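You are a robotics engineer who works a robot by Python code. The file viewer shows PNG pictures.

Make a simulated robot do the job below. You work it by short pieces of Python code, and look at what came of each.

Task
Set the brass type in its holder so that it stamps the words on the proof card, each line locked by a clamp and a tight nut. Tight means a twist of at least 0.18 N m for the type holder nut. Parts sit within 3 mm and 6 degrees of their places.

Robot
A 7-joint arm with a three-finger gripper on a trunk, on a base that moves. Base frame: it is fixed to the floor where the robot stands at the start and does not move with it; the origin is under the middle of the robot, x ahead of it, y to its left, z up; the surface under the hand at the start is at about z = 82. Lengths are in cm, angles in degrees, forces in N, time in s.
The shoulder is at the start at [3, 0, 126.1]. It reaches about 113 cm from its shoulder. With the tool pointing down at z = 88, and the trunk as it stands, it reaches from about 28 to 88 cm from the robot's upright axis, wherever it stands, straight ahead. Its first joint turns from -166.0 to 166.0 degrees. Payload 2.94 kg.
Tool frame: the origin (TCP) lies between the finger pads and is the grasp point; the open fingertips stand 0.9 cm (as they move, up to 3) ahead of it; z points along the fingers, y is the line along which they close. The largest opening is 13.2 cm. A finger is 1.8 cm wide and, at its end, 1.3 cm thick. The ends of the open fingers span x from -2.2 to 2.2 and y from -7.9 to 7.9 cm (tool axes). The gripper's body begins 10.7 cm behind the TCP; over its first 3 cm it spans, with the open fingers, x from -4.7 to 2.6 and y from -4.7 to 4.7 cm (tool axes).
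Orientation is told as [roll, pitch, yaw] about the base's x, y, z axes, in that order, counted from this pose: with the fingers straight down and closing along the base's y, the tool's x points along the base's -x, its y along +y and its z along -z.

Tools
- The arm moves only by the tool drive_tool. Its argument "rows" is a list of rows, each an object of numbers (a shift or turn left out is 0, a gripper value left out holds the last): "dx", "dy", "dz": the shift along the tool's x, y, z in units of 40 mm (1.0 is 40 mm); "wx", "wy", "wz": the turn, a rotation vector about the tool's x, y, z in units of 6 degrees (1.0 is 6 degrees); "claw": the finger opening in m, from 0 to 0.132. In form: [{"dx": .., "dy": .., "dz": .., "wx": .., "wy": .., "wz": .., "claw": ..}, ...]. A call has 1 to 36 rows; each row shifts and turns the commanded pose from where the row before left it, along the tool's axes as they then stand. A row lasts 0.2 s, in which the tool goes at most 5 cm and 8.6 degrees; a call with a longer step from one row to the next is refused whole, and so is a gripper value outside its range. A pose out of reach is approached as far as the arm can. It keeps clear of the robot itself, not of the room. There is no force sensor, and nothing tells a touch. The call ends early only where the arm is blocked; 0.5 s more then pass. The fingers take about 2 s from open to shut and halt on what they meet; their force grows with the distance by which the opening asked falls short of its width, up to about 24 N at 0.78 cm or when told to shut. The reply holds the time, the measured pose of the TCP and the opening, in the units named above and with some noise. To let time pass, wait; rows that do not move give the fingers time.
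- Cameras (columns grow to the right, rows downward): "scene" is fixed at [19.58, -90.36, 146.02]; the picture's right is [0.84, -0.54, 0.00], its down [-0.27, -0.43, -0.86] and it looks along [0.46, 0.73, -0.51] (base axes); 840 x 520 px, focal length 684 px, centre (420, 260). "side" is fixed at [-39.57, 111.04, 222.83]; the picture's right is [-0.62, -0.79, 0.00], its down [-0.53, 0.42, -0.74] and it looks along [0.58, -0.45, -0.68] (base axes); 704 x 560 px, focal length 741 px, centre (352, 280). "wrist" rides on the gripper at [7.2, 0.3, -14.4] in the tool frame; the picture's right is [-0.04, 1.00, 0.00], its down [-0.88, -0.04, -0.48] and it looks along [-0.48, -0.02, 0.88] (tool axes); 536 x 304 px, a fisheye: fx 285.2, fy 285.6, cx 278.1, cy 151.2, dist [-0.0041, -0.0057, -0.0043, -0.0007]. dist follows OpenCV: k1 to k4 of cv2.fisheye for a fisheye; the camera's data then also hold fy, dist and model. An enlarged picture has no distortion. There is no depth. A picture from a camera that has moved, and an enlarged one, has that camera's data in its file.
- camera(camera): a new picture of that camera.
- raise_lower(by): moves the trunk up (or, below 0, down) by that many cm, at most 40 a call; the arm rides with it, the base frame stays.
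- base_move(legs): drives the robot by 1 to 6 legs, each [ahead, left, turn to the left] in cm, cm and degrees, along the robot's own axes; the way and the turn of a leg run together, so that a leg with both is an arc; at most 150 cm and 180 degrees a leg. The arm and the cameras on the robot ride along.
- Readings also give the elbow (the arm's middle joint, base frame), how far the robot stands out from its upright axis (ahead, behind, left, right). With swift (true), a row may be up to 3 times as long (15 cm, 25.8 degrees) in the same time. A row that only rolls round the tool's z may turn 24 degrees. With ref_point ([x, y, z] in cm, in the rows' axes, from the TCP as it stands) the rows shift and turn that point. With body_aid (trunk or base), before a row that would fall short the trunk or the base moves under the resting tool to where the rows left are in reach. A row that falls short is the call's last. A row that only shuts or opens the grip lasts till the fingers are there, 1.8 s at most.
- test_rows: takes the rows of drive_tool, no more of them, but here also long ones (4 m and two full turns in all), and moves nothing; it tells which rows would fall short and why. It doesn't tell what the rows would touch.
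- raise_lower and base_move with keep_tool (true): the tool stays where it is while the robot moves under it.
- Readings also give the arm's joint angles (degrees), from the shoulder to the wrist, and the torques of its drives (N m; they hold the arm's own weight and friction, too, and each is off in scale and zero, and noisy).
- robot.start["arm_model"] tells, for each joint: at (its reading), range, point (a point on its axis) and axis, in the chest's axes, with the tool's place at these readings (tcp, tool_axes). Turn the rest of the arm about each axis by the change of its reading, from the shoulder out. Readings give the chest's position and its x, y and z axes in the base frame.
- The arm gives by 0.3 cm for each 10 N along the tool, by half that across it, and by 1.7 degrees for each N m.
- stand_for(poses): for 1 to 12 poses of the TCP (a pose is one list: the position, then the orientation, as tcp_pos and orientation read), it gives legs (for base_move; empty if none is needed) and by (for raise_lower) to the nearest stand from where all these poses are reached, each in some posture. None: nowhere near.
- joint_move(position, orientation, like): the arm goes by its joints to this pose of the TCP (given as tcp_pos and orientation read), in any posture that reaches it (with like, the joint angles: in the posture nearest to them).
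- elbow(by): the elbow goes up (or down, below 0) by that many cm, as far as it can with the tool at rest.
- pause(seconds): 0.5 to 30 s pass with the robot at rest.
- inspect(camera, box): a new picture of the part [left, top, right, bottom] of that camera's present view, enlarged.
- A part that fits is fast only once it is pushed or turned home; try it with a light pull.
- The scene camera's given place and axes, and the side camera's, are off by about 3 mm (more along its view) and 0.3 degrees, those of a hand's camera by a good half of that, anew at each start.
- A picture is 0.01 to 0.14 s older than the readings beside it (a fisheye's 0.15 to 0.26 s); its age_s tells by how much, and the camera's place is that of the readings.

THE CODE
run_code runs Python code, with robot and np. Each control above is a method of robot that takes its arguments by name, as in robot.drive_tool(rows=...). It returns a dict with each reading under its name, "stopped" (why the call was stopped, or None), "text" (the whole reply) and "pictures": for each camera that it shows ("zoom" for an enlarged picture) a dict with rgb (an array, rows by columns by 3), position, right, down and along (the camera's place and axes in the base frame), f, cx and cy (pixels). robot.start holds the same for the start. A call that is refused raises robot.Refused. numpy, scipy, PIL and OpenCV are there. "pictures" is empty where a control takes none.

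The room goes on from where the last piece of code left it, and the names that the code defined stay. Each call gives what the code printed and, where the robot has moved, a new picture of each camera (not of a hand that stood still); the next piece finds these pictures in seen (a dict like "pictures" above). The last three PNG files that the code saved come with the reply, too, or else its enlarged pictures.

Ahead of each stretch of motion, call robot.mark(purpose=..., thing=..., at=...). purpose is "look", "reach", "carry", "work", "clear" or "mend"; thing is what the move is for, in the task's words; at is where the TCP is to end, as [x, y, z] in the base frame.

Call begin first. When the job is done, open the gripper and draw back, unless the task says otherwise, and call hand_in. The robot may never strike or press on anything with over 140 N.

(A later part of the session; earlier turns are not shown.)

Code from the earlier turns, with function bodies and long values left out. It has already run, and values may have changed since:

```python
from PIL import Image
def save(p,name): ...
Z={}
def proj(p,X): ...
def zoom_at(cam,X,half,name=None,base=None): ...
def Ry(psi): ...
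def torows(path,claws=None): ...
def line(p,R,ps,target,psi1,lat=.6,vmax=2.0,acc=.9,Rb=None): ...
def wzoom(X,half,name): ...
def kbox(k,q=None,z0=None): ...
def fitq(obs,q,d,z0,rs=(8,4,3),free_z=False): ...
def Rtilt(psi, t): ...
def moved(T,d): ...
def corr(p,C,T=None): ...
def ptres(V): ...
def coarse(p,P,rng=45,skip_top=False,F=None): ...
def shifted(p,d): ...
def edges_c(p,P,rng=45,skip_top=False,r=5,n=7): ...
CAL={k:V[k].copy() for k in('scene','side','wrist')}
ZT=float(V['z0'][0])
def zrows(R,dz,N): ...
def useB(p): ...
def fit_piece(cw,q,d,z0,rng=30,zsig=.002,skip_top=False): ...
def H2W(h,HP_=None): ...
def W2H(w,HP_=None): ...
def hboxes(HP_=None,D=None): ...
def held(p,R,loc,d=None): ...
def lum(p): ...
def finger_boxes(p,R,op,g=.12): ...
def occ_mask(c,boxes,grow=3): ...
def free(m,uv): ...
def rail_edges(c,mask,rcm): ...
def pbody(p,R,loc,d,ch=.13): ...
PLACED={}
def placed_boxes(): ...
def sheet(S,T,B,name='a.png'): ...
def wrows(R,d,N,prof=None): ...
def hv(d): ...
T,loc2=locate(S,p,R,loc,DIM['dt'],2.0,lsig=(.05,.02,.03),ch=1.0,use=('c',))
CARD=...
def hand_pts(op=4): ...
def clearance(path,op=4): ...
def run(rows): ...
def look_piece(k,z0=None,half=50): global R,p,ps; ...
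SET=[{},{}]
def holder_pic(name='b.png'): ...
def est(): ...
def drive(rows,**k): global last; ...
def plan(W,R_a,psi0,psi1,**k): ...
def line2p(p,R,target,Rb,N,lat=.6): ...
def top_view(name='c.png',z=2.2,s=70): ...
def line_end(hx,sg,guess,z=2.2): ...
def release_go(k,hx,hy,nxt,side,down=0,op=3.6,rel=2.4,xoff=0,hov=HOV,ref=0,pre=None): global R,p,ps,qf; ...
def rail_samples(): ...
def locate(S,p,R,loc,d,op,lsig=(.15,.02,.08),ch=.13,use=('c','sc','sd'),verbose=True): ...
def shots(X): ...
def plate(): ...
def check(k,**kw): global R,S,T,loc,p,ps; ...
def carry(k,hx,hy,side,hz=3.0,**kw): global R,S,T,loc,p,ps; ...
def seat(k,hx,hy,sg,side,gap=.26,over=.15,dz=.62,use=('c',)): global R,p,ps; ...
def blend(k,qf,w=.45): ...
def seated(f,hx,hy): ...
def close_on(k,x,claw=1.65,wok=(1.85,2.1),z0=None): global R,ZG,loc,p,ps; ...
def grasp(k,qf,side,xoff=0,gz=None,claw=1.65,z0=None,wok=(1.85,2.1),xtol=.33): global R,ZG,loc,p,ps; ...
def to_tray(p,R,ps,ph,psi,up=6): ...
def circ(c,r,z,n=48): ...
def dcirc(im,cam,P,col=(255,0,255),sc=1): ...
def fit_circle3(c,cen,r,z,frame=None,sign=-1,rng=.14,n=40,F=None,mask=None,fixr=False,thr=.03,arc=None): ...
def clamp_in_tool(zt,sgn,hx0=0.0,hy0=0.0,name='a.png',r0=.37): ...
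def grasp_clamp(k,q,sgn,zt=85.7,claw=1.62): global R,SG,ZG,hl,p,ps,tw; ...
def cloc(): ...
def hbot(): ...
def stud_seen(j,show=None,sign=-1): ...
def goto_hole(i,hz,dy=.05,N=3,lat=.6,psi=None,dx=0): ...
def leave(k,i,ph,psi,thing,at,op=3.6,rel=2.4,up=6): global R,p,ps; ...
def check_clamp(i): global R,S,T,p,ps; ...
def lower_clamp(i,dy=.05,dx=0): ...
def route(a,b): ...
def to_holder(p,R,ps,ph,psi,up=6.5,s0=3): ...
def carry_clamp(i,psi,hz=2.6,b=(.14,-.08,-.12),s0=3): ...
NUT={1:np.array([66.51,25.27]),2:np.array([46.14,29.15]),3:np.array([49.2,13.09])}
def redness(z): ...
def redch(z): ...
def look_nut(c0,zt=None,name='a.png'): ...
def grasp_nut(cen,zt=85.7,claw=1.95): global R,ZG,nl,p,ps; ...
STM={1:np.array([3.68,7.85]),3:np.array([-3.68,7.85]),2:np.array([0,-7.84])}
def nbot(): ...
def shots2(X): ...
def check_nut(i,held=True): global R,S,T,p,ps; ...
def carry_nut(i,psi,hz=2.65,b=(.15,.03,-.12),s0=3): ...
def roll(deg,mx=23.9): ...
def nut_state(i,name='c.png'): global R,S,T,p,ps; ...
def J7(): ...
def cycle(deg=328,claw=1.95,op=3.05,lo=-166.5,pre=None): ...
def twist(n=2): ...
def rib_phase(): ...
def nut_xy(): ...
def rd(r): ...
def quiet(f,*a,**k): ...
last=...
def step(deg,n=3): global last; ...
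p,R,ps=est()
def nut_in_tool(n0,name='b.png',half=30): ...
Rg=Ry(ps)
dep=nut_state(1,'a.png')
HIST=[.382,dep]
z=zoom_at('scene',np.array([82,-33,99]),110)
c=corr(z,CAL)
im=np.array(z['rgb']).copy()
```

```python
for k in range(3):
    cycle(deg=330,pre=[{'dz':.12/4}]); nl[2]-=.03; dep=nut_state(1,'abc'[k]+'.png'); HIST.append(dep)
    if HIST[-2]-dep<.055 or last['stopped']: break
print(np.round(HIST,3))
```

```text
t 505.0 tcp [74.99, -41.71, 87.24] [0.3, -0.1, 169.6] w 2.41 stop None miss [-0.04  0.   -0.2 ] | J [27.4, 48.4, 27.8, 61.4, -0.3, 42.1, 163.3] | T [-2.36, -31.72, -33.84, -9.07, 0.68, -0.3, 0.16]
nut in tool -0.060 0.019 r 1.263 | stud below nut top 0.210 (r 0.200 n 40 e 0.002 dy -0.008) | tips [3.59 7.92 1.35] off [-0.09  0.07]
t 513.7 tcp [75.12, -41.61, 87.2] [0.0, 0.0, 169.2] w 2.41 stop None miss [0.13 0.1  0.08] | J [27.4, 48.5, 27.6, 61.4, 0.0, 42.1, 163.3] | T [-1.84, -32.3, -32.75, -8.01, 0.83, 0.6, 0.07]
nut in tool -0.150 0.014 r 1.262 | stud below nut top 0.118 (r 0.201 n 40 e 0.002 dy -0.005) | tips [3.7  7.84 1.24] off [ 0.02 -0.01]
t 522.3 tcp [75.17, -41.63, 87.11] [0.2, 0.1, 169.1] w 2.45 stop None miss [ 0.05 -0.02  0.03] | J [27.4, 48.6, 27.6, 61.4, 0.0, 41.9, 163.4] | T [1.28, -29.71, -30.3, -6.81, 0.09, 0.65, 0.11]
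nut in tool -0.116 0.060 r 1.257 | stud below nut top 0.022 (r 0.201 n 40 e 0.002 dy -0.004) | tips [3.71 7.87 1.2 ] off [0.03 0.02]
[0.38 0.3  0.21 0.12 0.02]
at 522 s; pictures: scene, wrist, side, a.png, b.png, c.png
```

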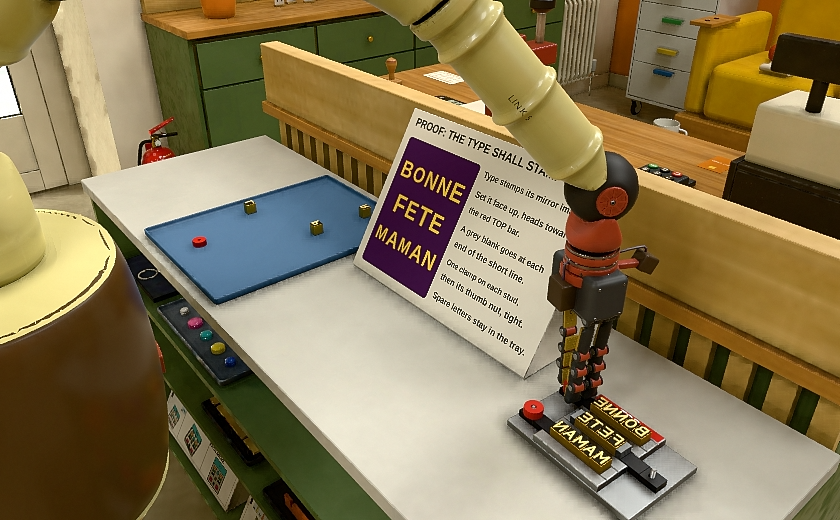

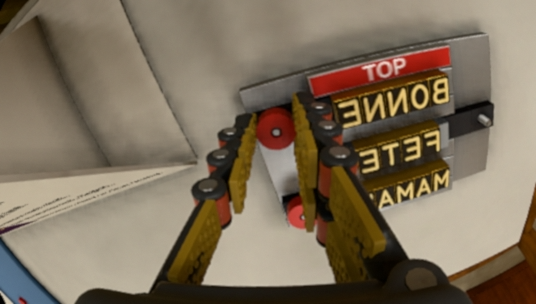

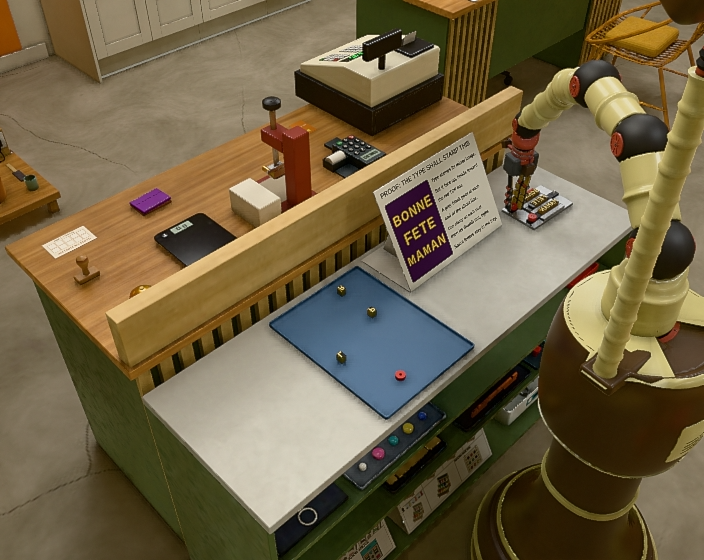

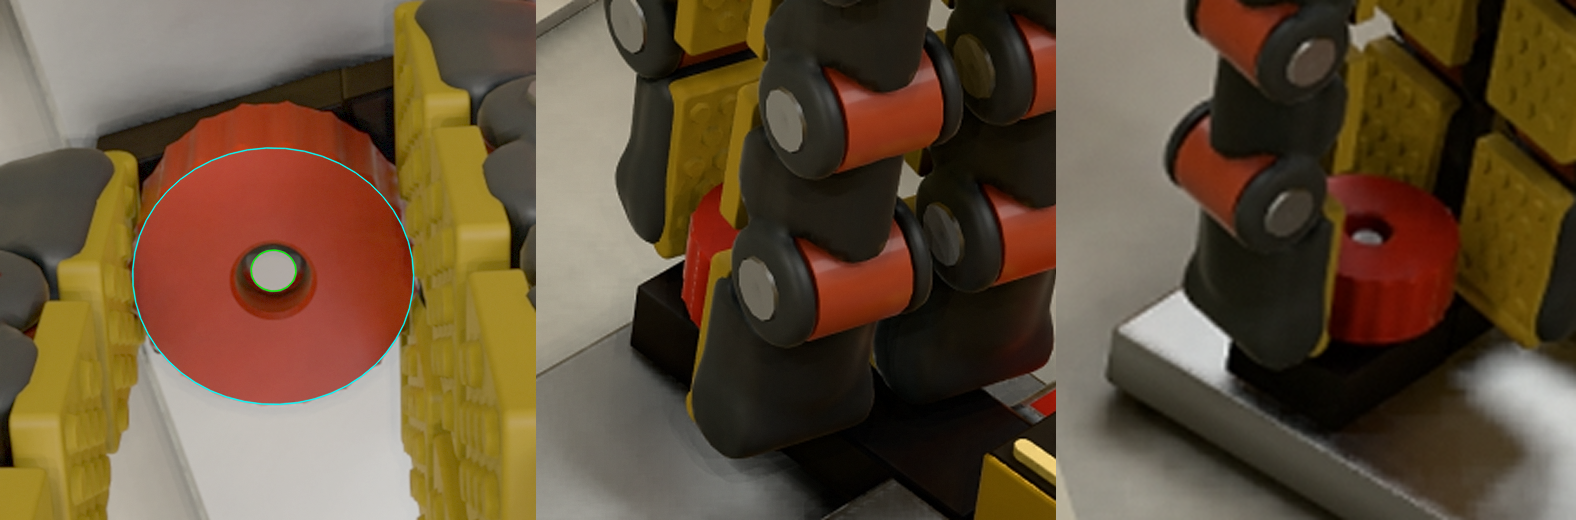

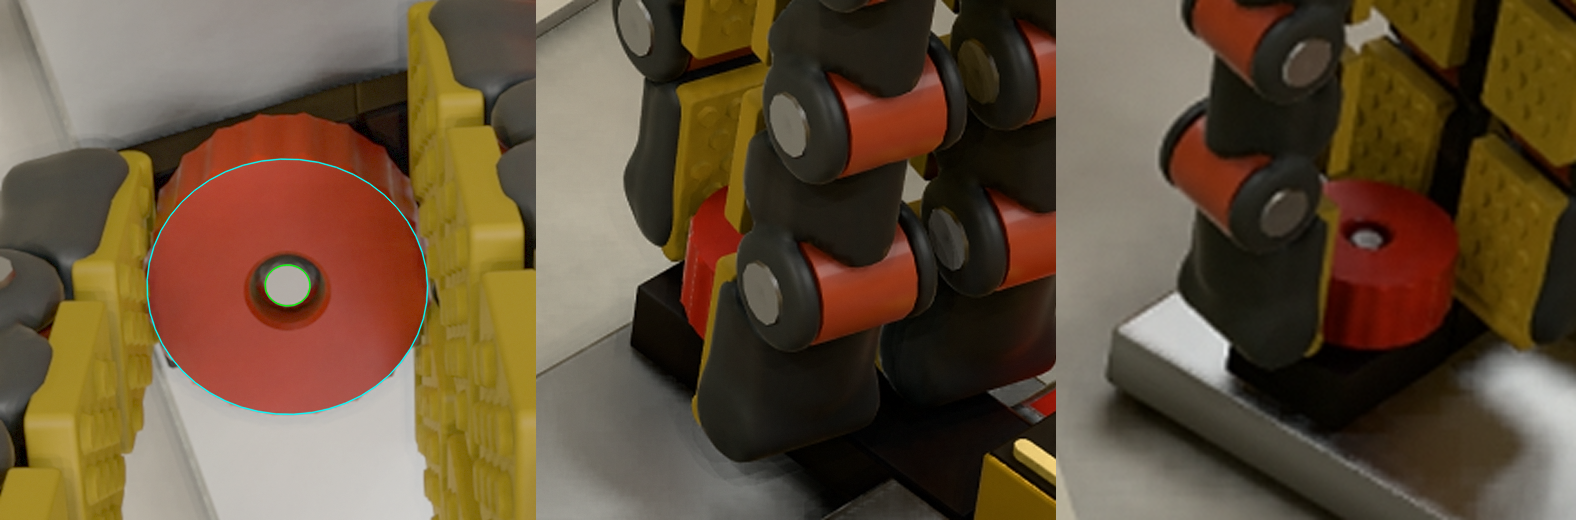

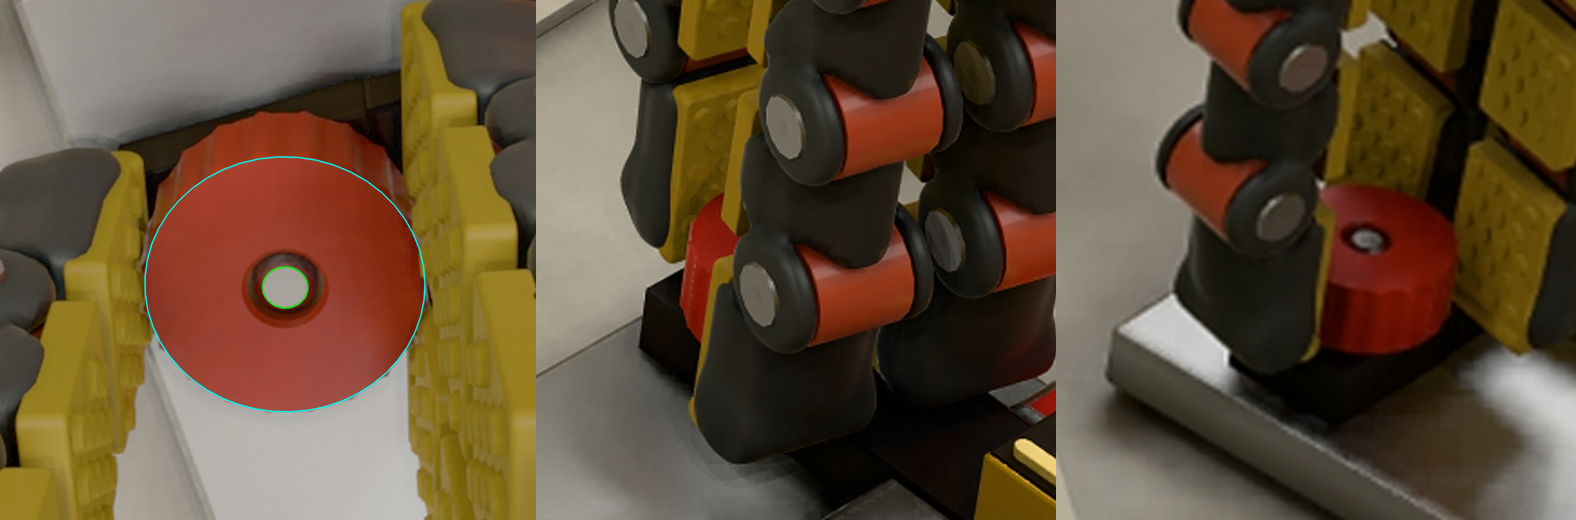

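```python
nl[2]=2.1
drive([{'claw':.0305},{'dz':-.12/4}]+roll(-(J7()+150))+[{'claw':0.0}]+roll(105))
drive([{'wz':1.0}]*6+[{'wz':5/6}]*10+[{}]); a0=rib_phase(); dep=nut_state(1,'a.png')
```

```text
t 529.2 tcp [75.17, -41.73, 87.26] [-0.1, 0.0, 17.2] w 2.45 stop None miss [-0.   -0.1   0.03] | J [27.5, 48.5, 27.5, 61.7, 0.0, 41.8, -44.8] | T [-0.74, -30.14, -29.2, -5.53, 0.62, 0.89, 0.0]
t 532.7 tcp [74.93, -41.64, 87.23] [-0.6, -0.1, -68.1] w 2.45 stop None miss [-0.24  0.09 -0.03] | J [27.3, 48.8, 27.3, 61.3, -0.6, 42.5, 41.2] | T [-4.21, -30.33, -32.76, -8.97, 2.01, -0.9, 0.23]
knurl in tool -0.7 (amp 0.014)  yaw -68.1  world mod 18: 3.3
nut in tool 0.014 0.070 r 1.246 | stud below nut top -0.008 (r 0.200 n 40 e 0.002 dy 0.002) | tips [3.7  7.73 1.25] off [ 0.02 -0.12]
at 533 s; pictures: scene, wrist, side, a.png
```

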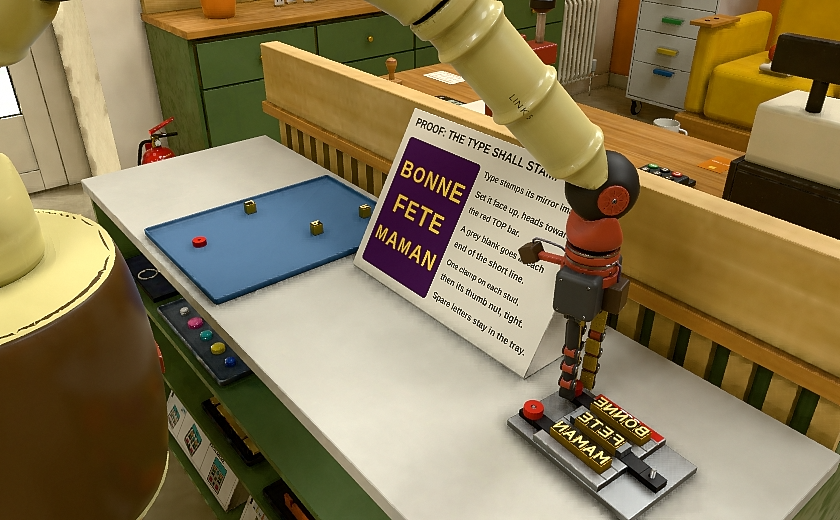

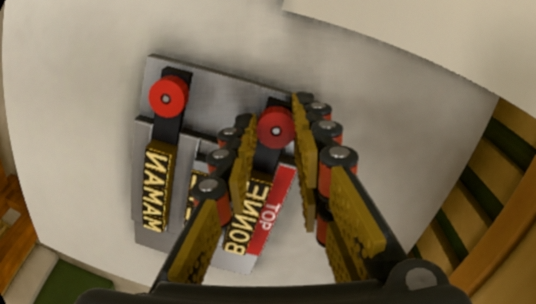

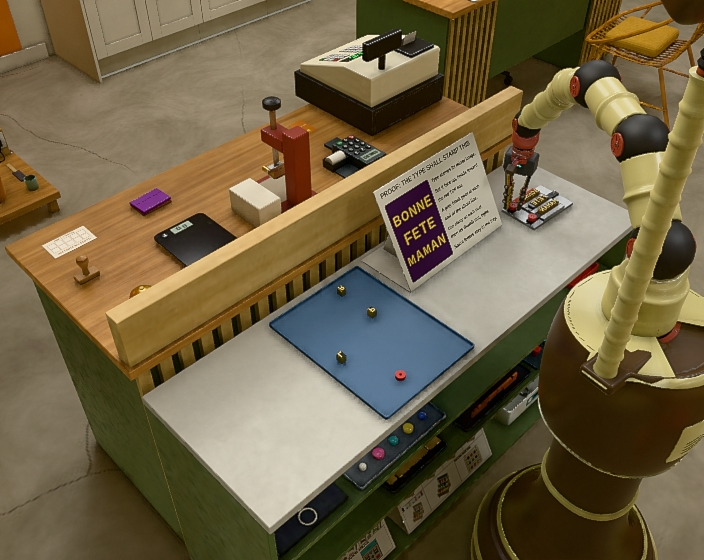

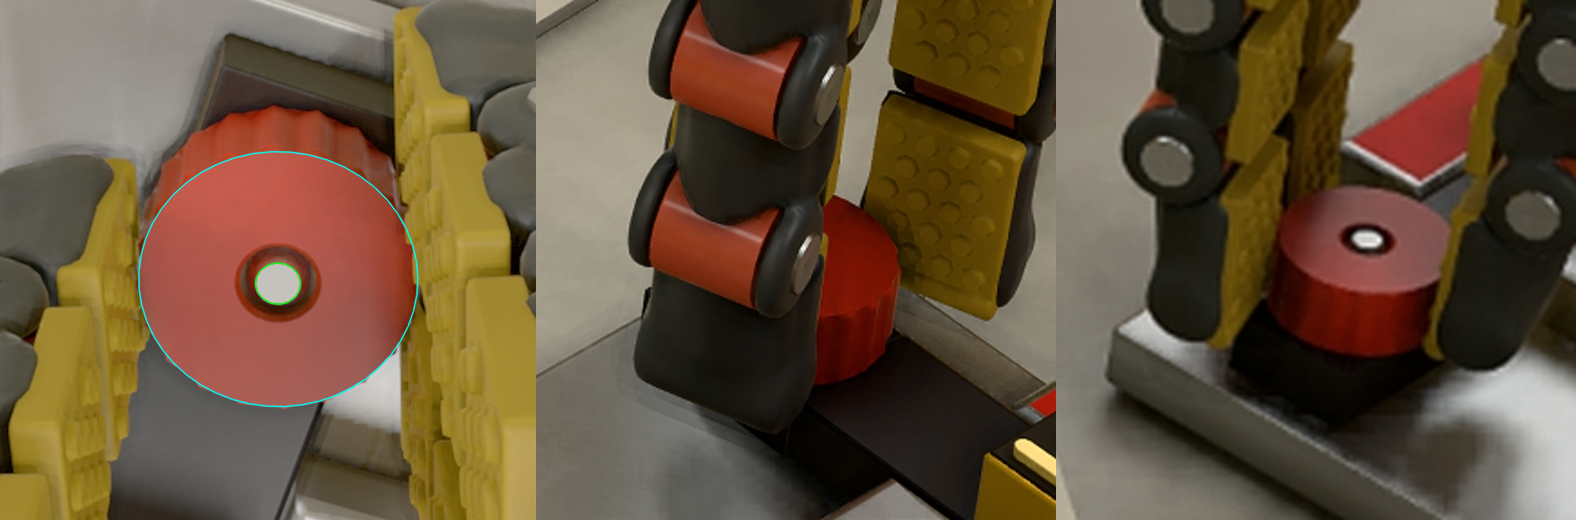

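```python
drive(wrows(R,[-.04,-.08,0],1)+[{'wz':4.5/6}]*4+[{}]); a0=rib_phase(); print(nut_xy())
for k in range(5):
    tw_,a=step(5,2)
    if tw_>.2: break
```

```text
t 534.0 tcp [75.1, -41.6, 87.25] [-0.3, 0.2, -85.9] w 2.39 stop None miss [0.21 0.12 0.02] | J [27.5, 48.8, 27.3, 61.3, 0.2, 42.6, 58.3] | T [4.02, -32.29, -35.25, -9.94, -0.29, -1.21, 0.21]
knurl in tool -0.8 (amp 0.014)  yaw -85.9  world mod 18: 3.3
[-0.11  0.02  1.25]
yaw -90.6 held twist 0.30 [0.44, 0.33, 0.46] w 2.46 knurl 5.0 nut [-0.11 -0.01  1.25] z 87.26 T [  6.2 -31.6 -33.8  -9.1  -1.   -0.4]
at 536 s; pictures: scene, wrist, side, 1324_zoom.png, 1329_zoom.png, 1330_zoom.png
```

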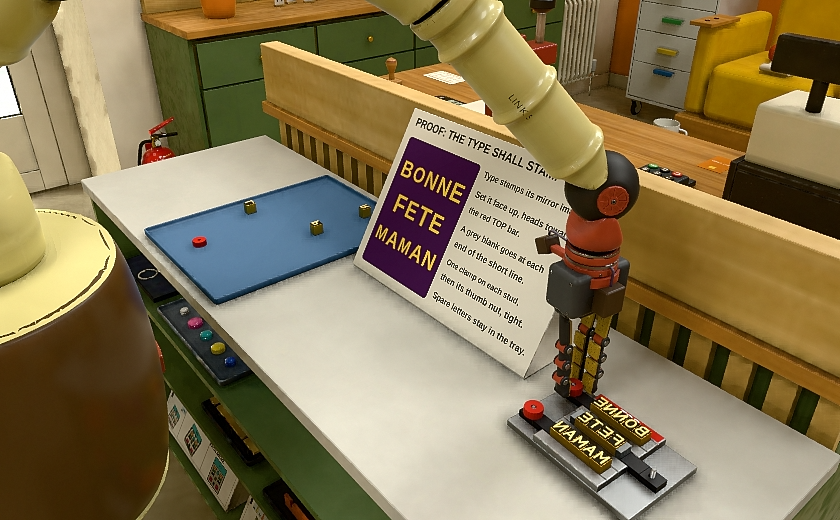

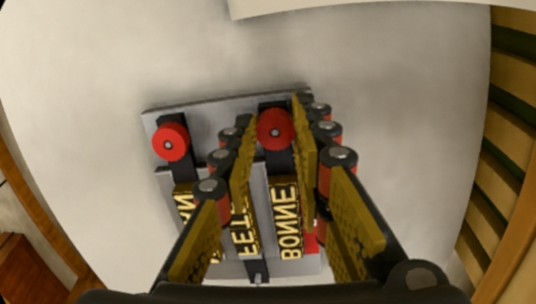

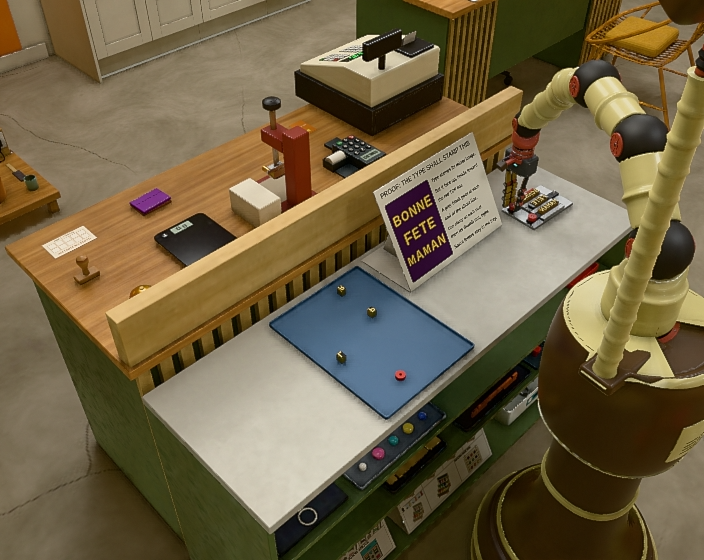

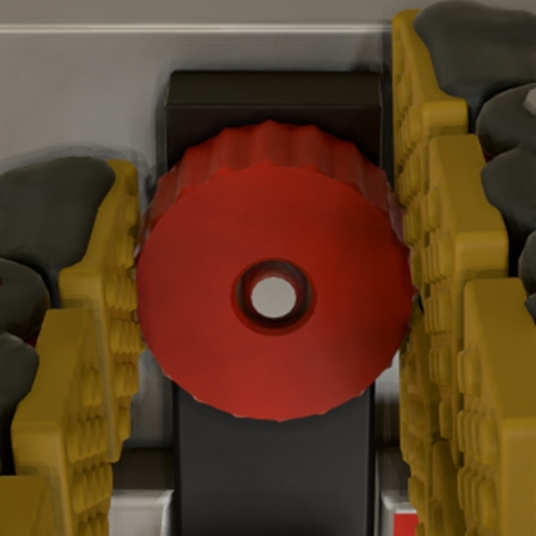

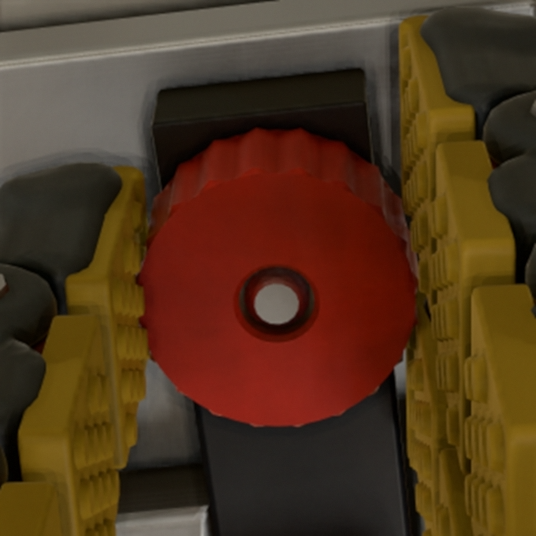

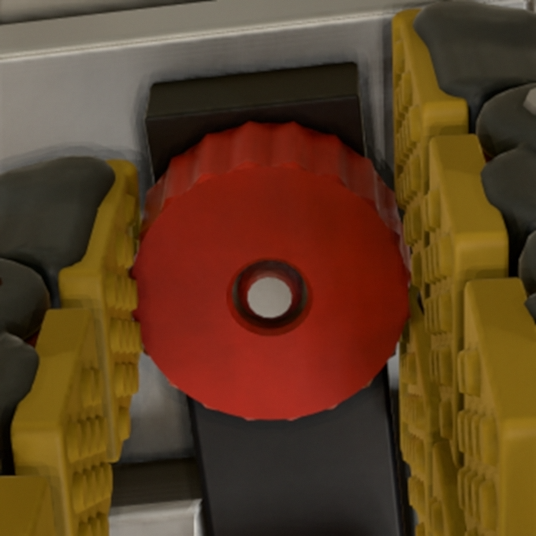

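```python
p,R,ps=est(); print(ps); PLACED['n1']=(3.68,7.85,[2.6,2.6,1.95])
ph=np.r_[NUT[2],ZT+6.0]
leave('nut',1,ph,15,'thumb nut',[ph[0],ph[1],85.7],op=3.9,rel=3.05)
cen=look_nut(NUT[2])
z=zoom_at('scene',H2W([0,5,1.5]),40); save(z,'b.png'); top_view('c.png')
```

```text
-90.67024462028083
t 536.8 tcp [75.11, -41.59, 87.24] [0.2, -0.1, -91.3] w 3.08 stop None miss [-0.01  0.   -0.02] | J [27.5, 48.3, 27.6, 61.7, 0.0, 41.7, 63.8] | T [-0.21, -30.31, -31.53, -8.24, 0.06, -0.3, 0.17]
24 clear (3.8, 15.5)
t 542.6 tcp [46.1, 29.1, 88.16] [-0.1, -0.2, 14.8] w 3.85 stop None miss [-0.07 -0.11 -0.2 ] | J [-48.2, 23.1, 42.7, 91.7, -0.5, 22.1, 33.9] | T [1.17, -21.46, -26.07, -5.08, 0.19, -0.27, 0.1]
[46.05 29.11 88.2 ] [46.14 29.15 88.43] 14.755917111334757 [ 0.19 -0.03]
nut [45.93 28.99] moved [-0.21 -0.16] 1.263 32 0.007 in tool [ 0.17 -0.08  4.82]
at 543 s; pictures: scene, wrist, side, a.png, b.png, c.png
```

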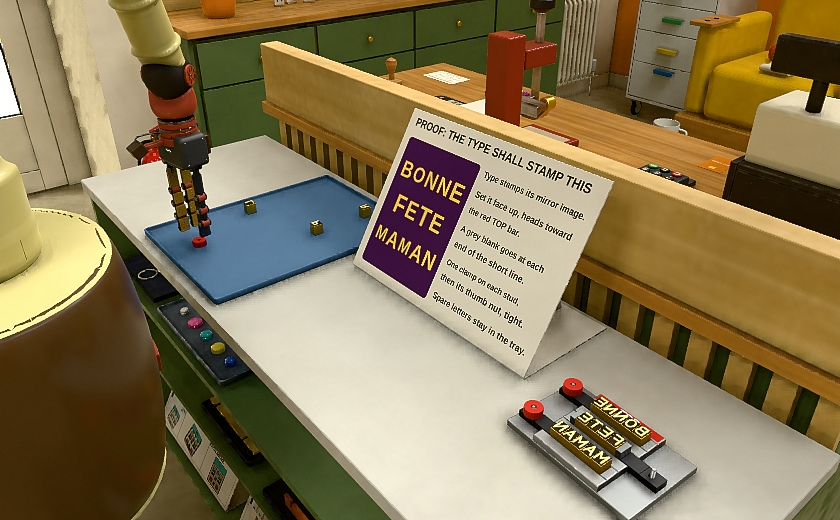

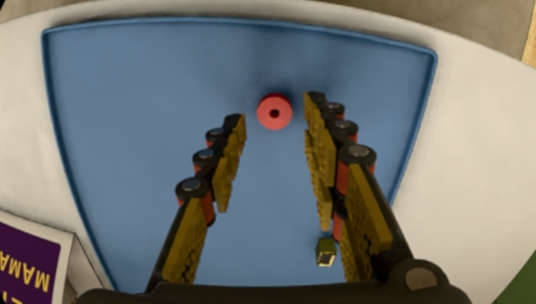

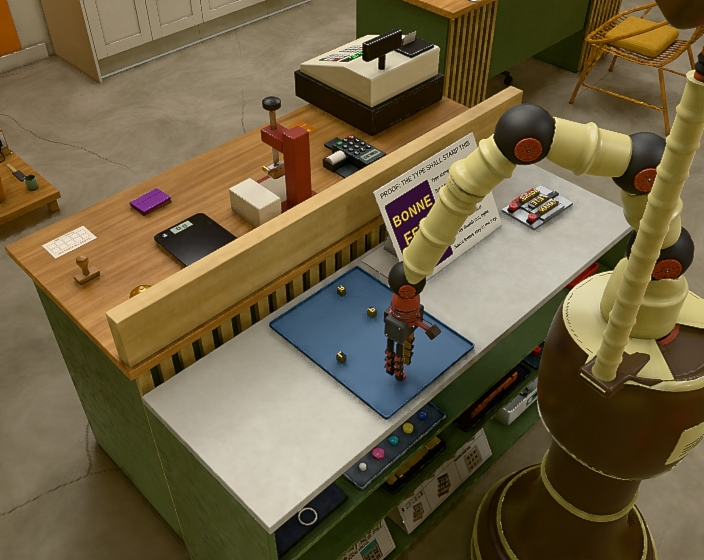

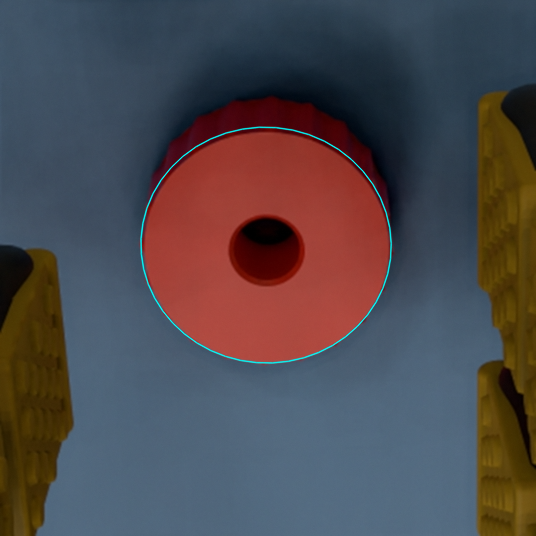

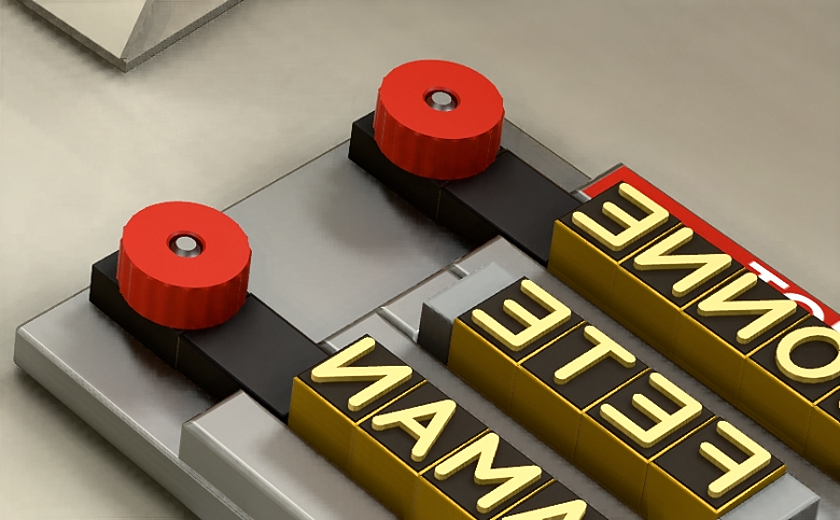

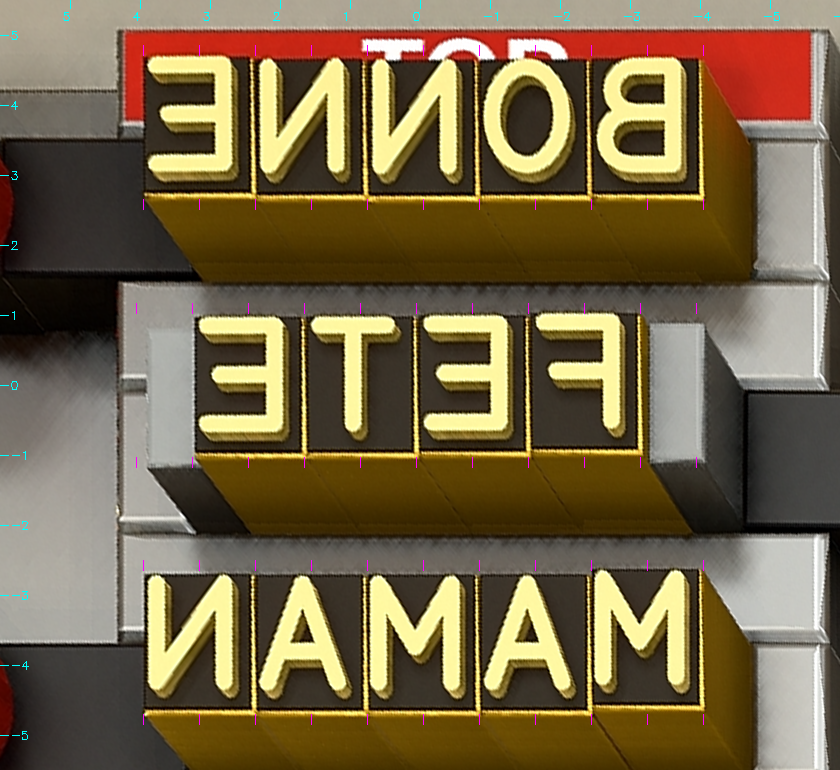

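```python
grasp_nut(NUT[2]+.7*(cen-NUT[2]),zt=85.64)
assert abs(nl[0])<.22 and 2.3<last['gripper_width']<2.55
def shots2(X):
    S={}; t=Z['W']['tool']; cw=corr(Z['W'],CAL); h=W2H(X); sg=np.sign(h[1])
    for n,hh in(('m',[0,sg*3.5,1]),('l',[4.8,sg*5,.5]),('r',[-4.8,sg*5,.5]),('c',None)):
        if hh is None: b=[228,72,322,166]
        else:
            u,v=proj(cw,H2W(hh))[0]; l=int(np.clip(u-70,0,536-140)); tt=int(np.clip(v-70,0,304-140)); b=[l,tt,l+140,tt+140]
        z=robot.inspect(camera='wrist',box=b)['pictures']['zoom']; z['tool']=t; useB(z); lum(z); S[n]=z
    S['sc']=useB(zoom_at('scene',X,43)); S['sd']=useB(zoom_at('side',X,46)); return S
h=carry_nut(2,125.5,hz=2.65,b=(.14,.03,-.1))
```

```text
t 544.0 tcp [46.02, 29.07, 85.87] [-0.1, -0.2, 14.8] w 3.85 stop None miss [-0.02  0.04  0.27] | J [-48.3, 25.8, 43.6, 90.2, -0.7, 20.0, 34.2] | T [1.41, -22.32, -25.01, -3.93, 0.17, -0.26, 0.02]
at [45.97 29.08 85.8 ] aim [45.99 29.04 85.64]
nut [45.91 29.13] moved [-0.08  0.09] 1.252 33 0.005 in tool [0.05 0.07 2.42]
t 545.6 tcp [45.94, 29.06, 85.78] [0.1, 0.3, 14.8] w 2.48 stop None miss [-0.08 -0.01 -0.09] | J [-48.0, 25.9, 43.5, 90.1, 0.8, 20.3, 32.5] | T [0.52, -21.91, -25.95, -4.21, 0.11, -0.09, 0.06]
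nut in tool [0.037, 0.067] 1.244 53 0.003
27 clear (7.6, 18.8)
t 552.1 tcp [72.58, -57.42, 88.85] [0.0, -0.2, 125.5] w 2.48 stop None miss [ 0.15  0.05 -0.22] | J [38.8, 58.1, 20.5, 49.2, 0.1, 52.1, -164.2] | T [1.04, -33.36, -33.92, -9.76, 0.16, -0.21, 0.12]
nut in tool [0.031, 0.071] 1.243 54 0.005
hand corr [ 0.04  0.13 -0.12  0.   -0.    0.02] loc [0.04 0.07 3.4 ] {'m': (13, 0.5), 'l': (18, 0.3), 'r': (12, 0.5), 'c': (10, 0.9)}
nut bottom [-0.01 -7.73  2.43] off [-0.01  0.11] tilt [-0.09  0.15]
at 552 s; pictures: scene, wrist, side, a.png, b.png, c.png
```

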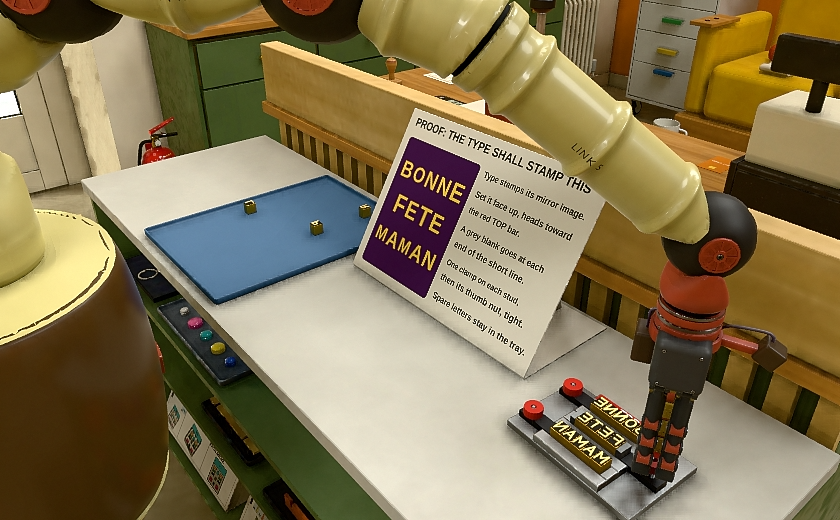

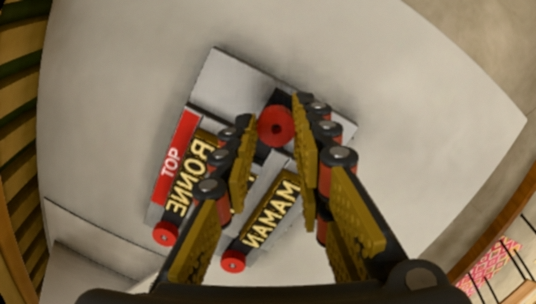

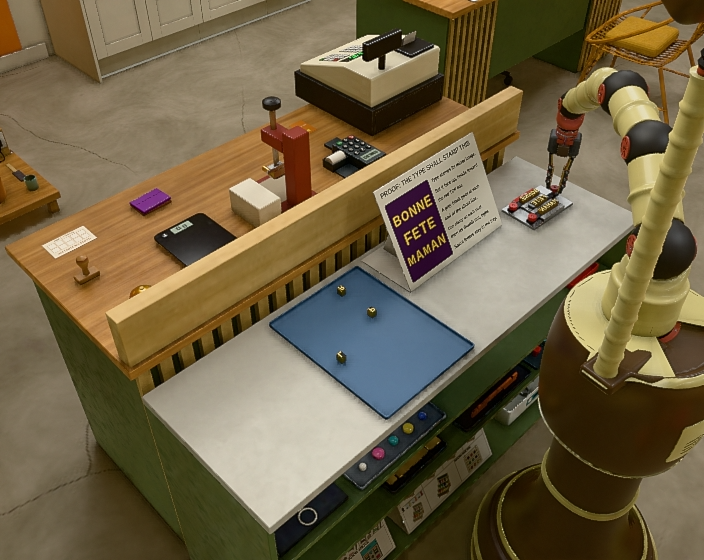

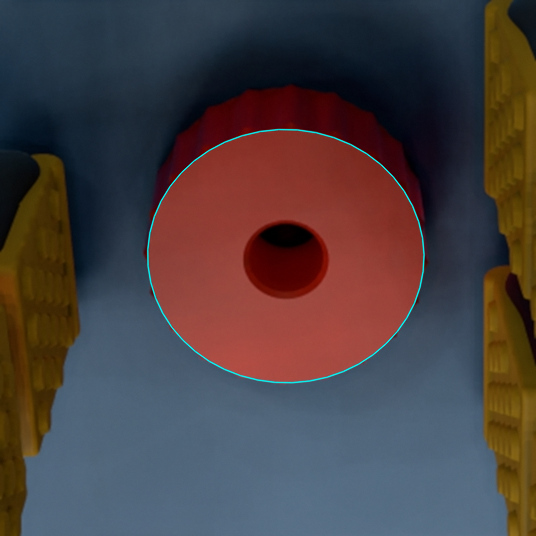

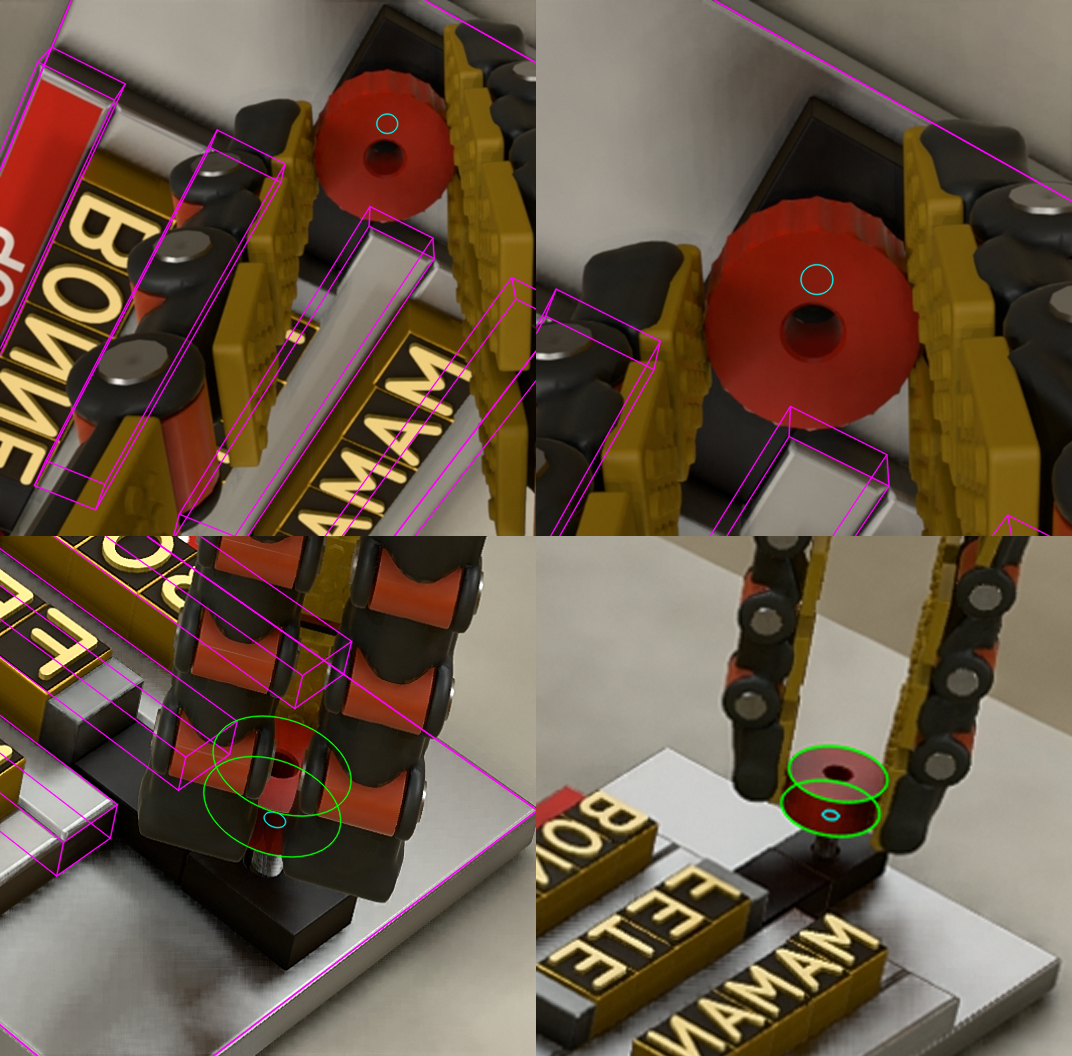

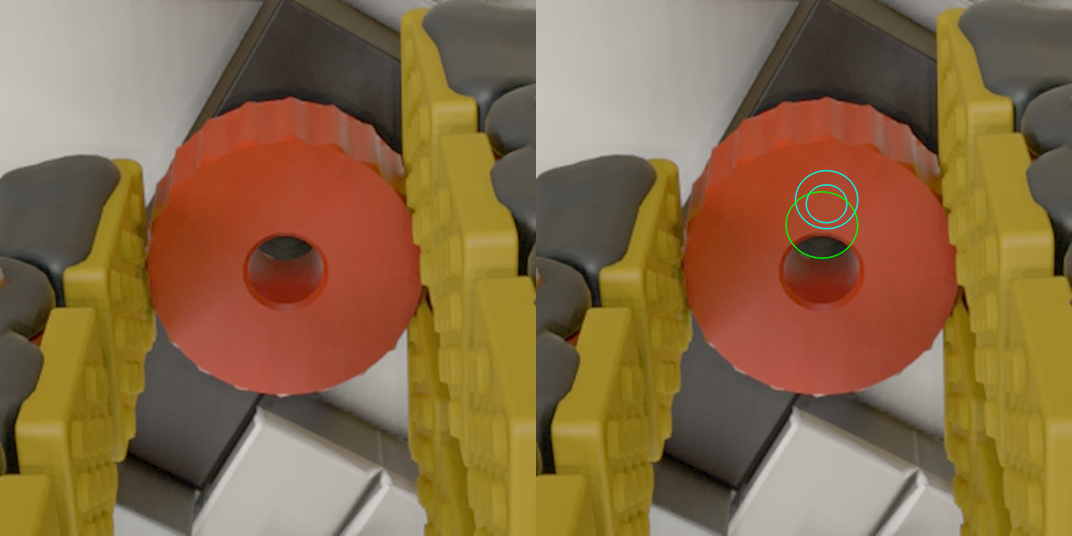

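```python
Rg=Ry(ps)
drive(wrows(Rg,hv([0,-.15,-.06]),2)+wrows(Rg,[0,0,-.52],3)+SET); h=check_nut(2)
```

```text
t 553.6 tcp [72.57, -57.58, 88.34] [0.0, -0.2, 125.5] w 2.48 stop None miss [-0.02 -0.01  0.07] | J [38.9, 58.8, 20.5, 48.7, 0.1, 51.9, -164.3] | T [0.21, -33.43, -33.15, -8.62, 0.12, -0.02, 0.13]
nut in tool [0.032, 0.07] 1.243 57 0.004
hand corr [ 0.06  0.2  -0.16  0.    0.   -0.02] loc [0.04 0.07 3.4 ] {'m': (14, 0.2), 'l': (18, 0.4), 'r': (12, 0.3), 'c': (9, 1.0)}
nut bottom [-0.02 -7.82  1.87] off [-0.02  0.02] tilt [-0.19  0.13]
at 554 s; pictures: scene, wrist, side, b.png, c.png
```

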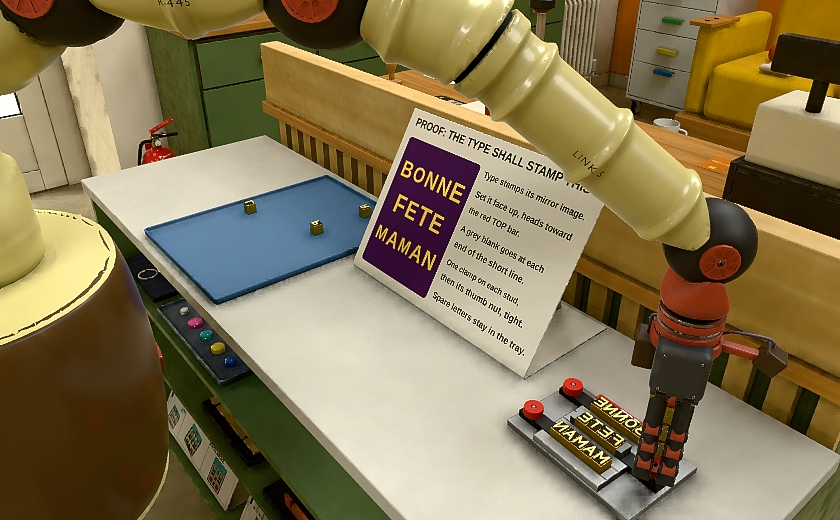

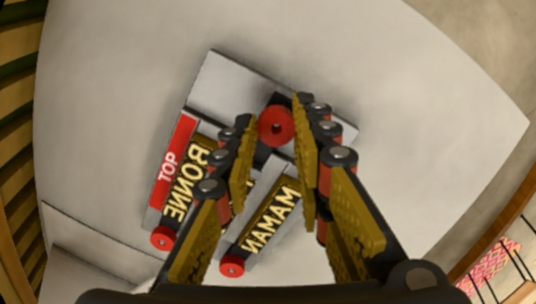

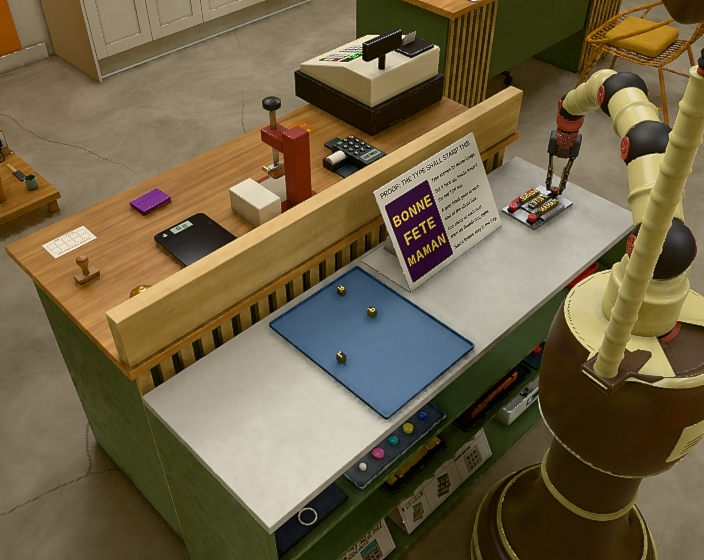

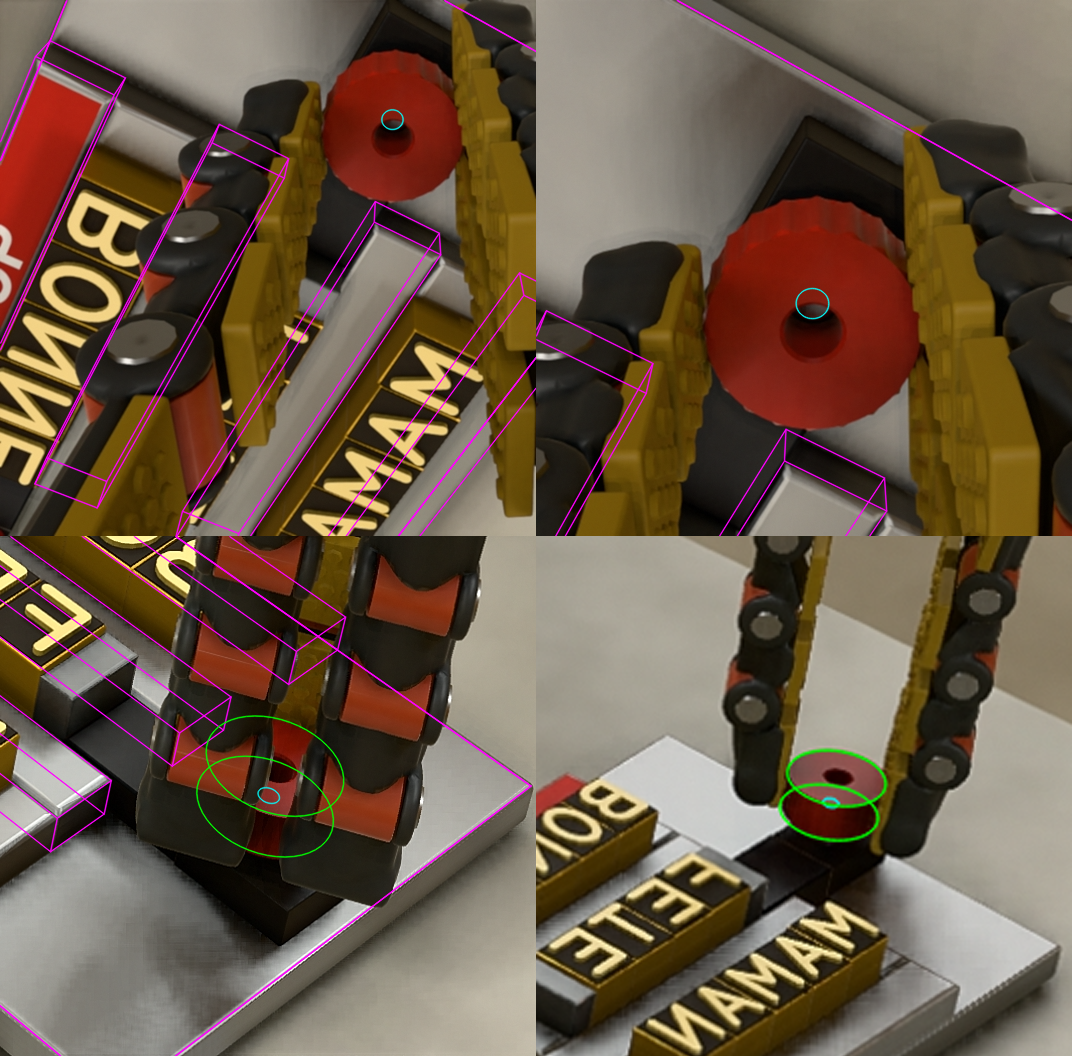

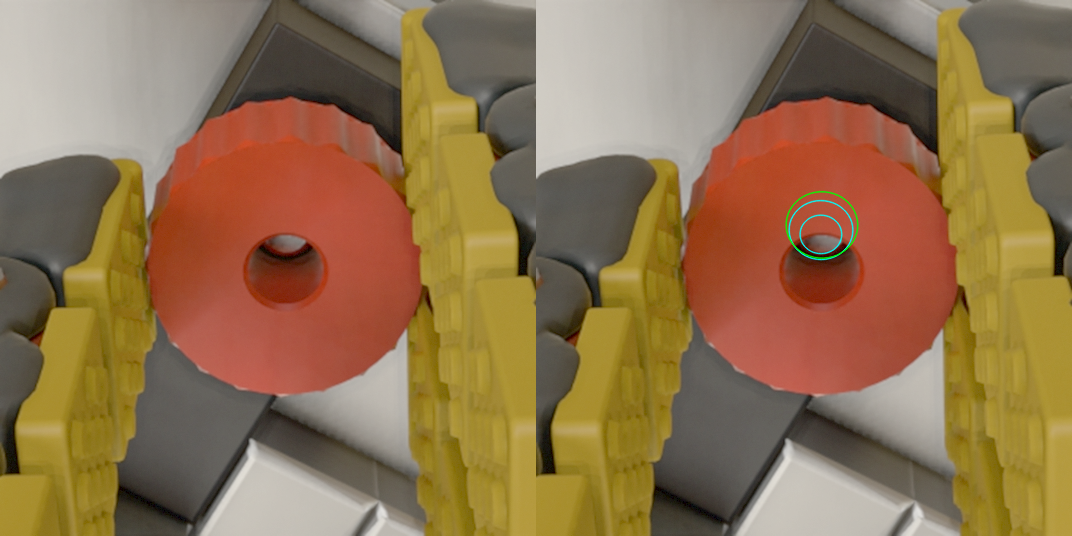

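```python
robot.mark(purpose='work',thing='thumb nut',at=[float(v) for v in H2W([*STM[2],1.0])+[0,0,3.3]])
drive(wrows(Rg,[0,0,-.58],3)+wrows(Rg,[-.02,-.04,0],1)+roll(328)+SET); dep=nut_state(2,'a.png'); HIST=[.382,dep]
```

```text
t 557.9 tcp [72.49, -57.68, 87.79] [-0.3, -0.3, 157.3] w 2.48 stop None miss [-0.06 -0.06  0.03] | J [39.0, 59.5, 19.9, 48.8, 0.3, 51.7, 163.5] | T [0.98, -31.94, -32.2, -8.65, 0.37, 0.18, 0.11]
nut in tool 0.048 0.066 r 1.239 | stud below nut top 0.300 (r 0.193 n 40 e 0.002 dy -0.010) | tips [-0.02 -7.76  1.89] off [-0.02  0.08]
at 558 s; pictures: scene, wrist, side, a.png
```

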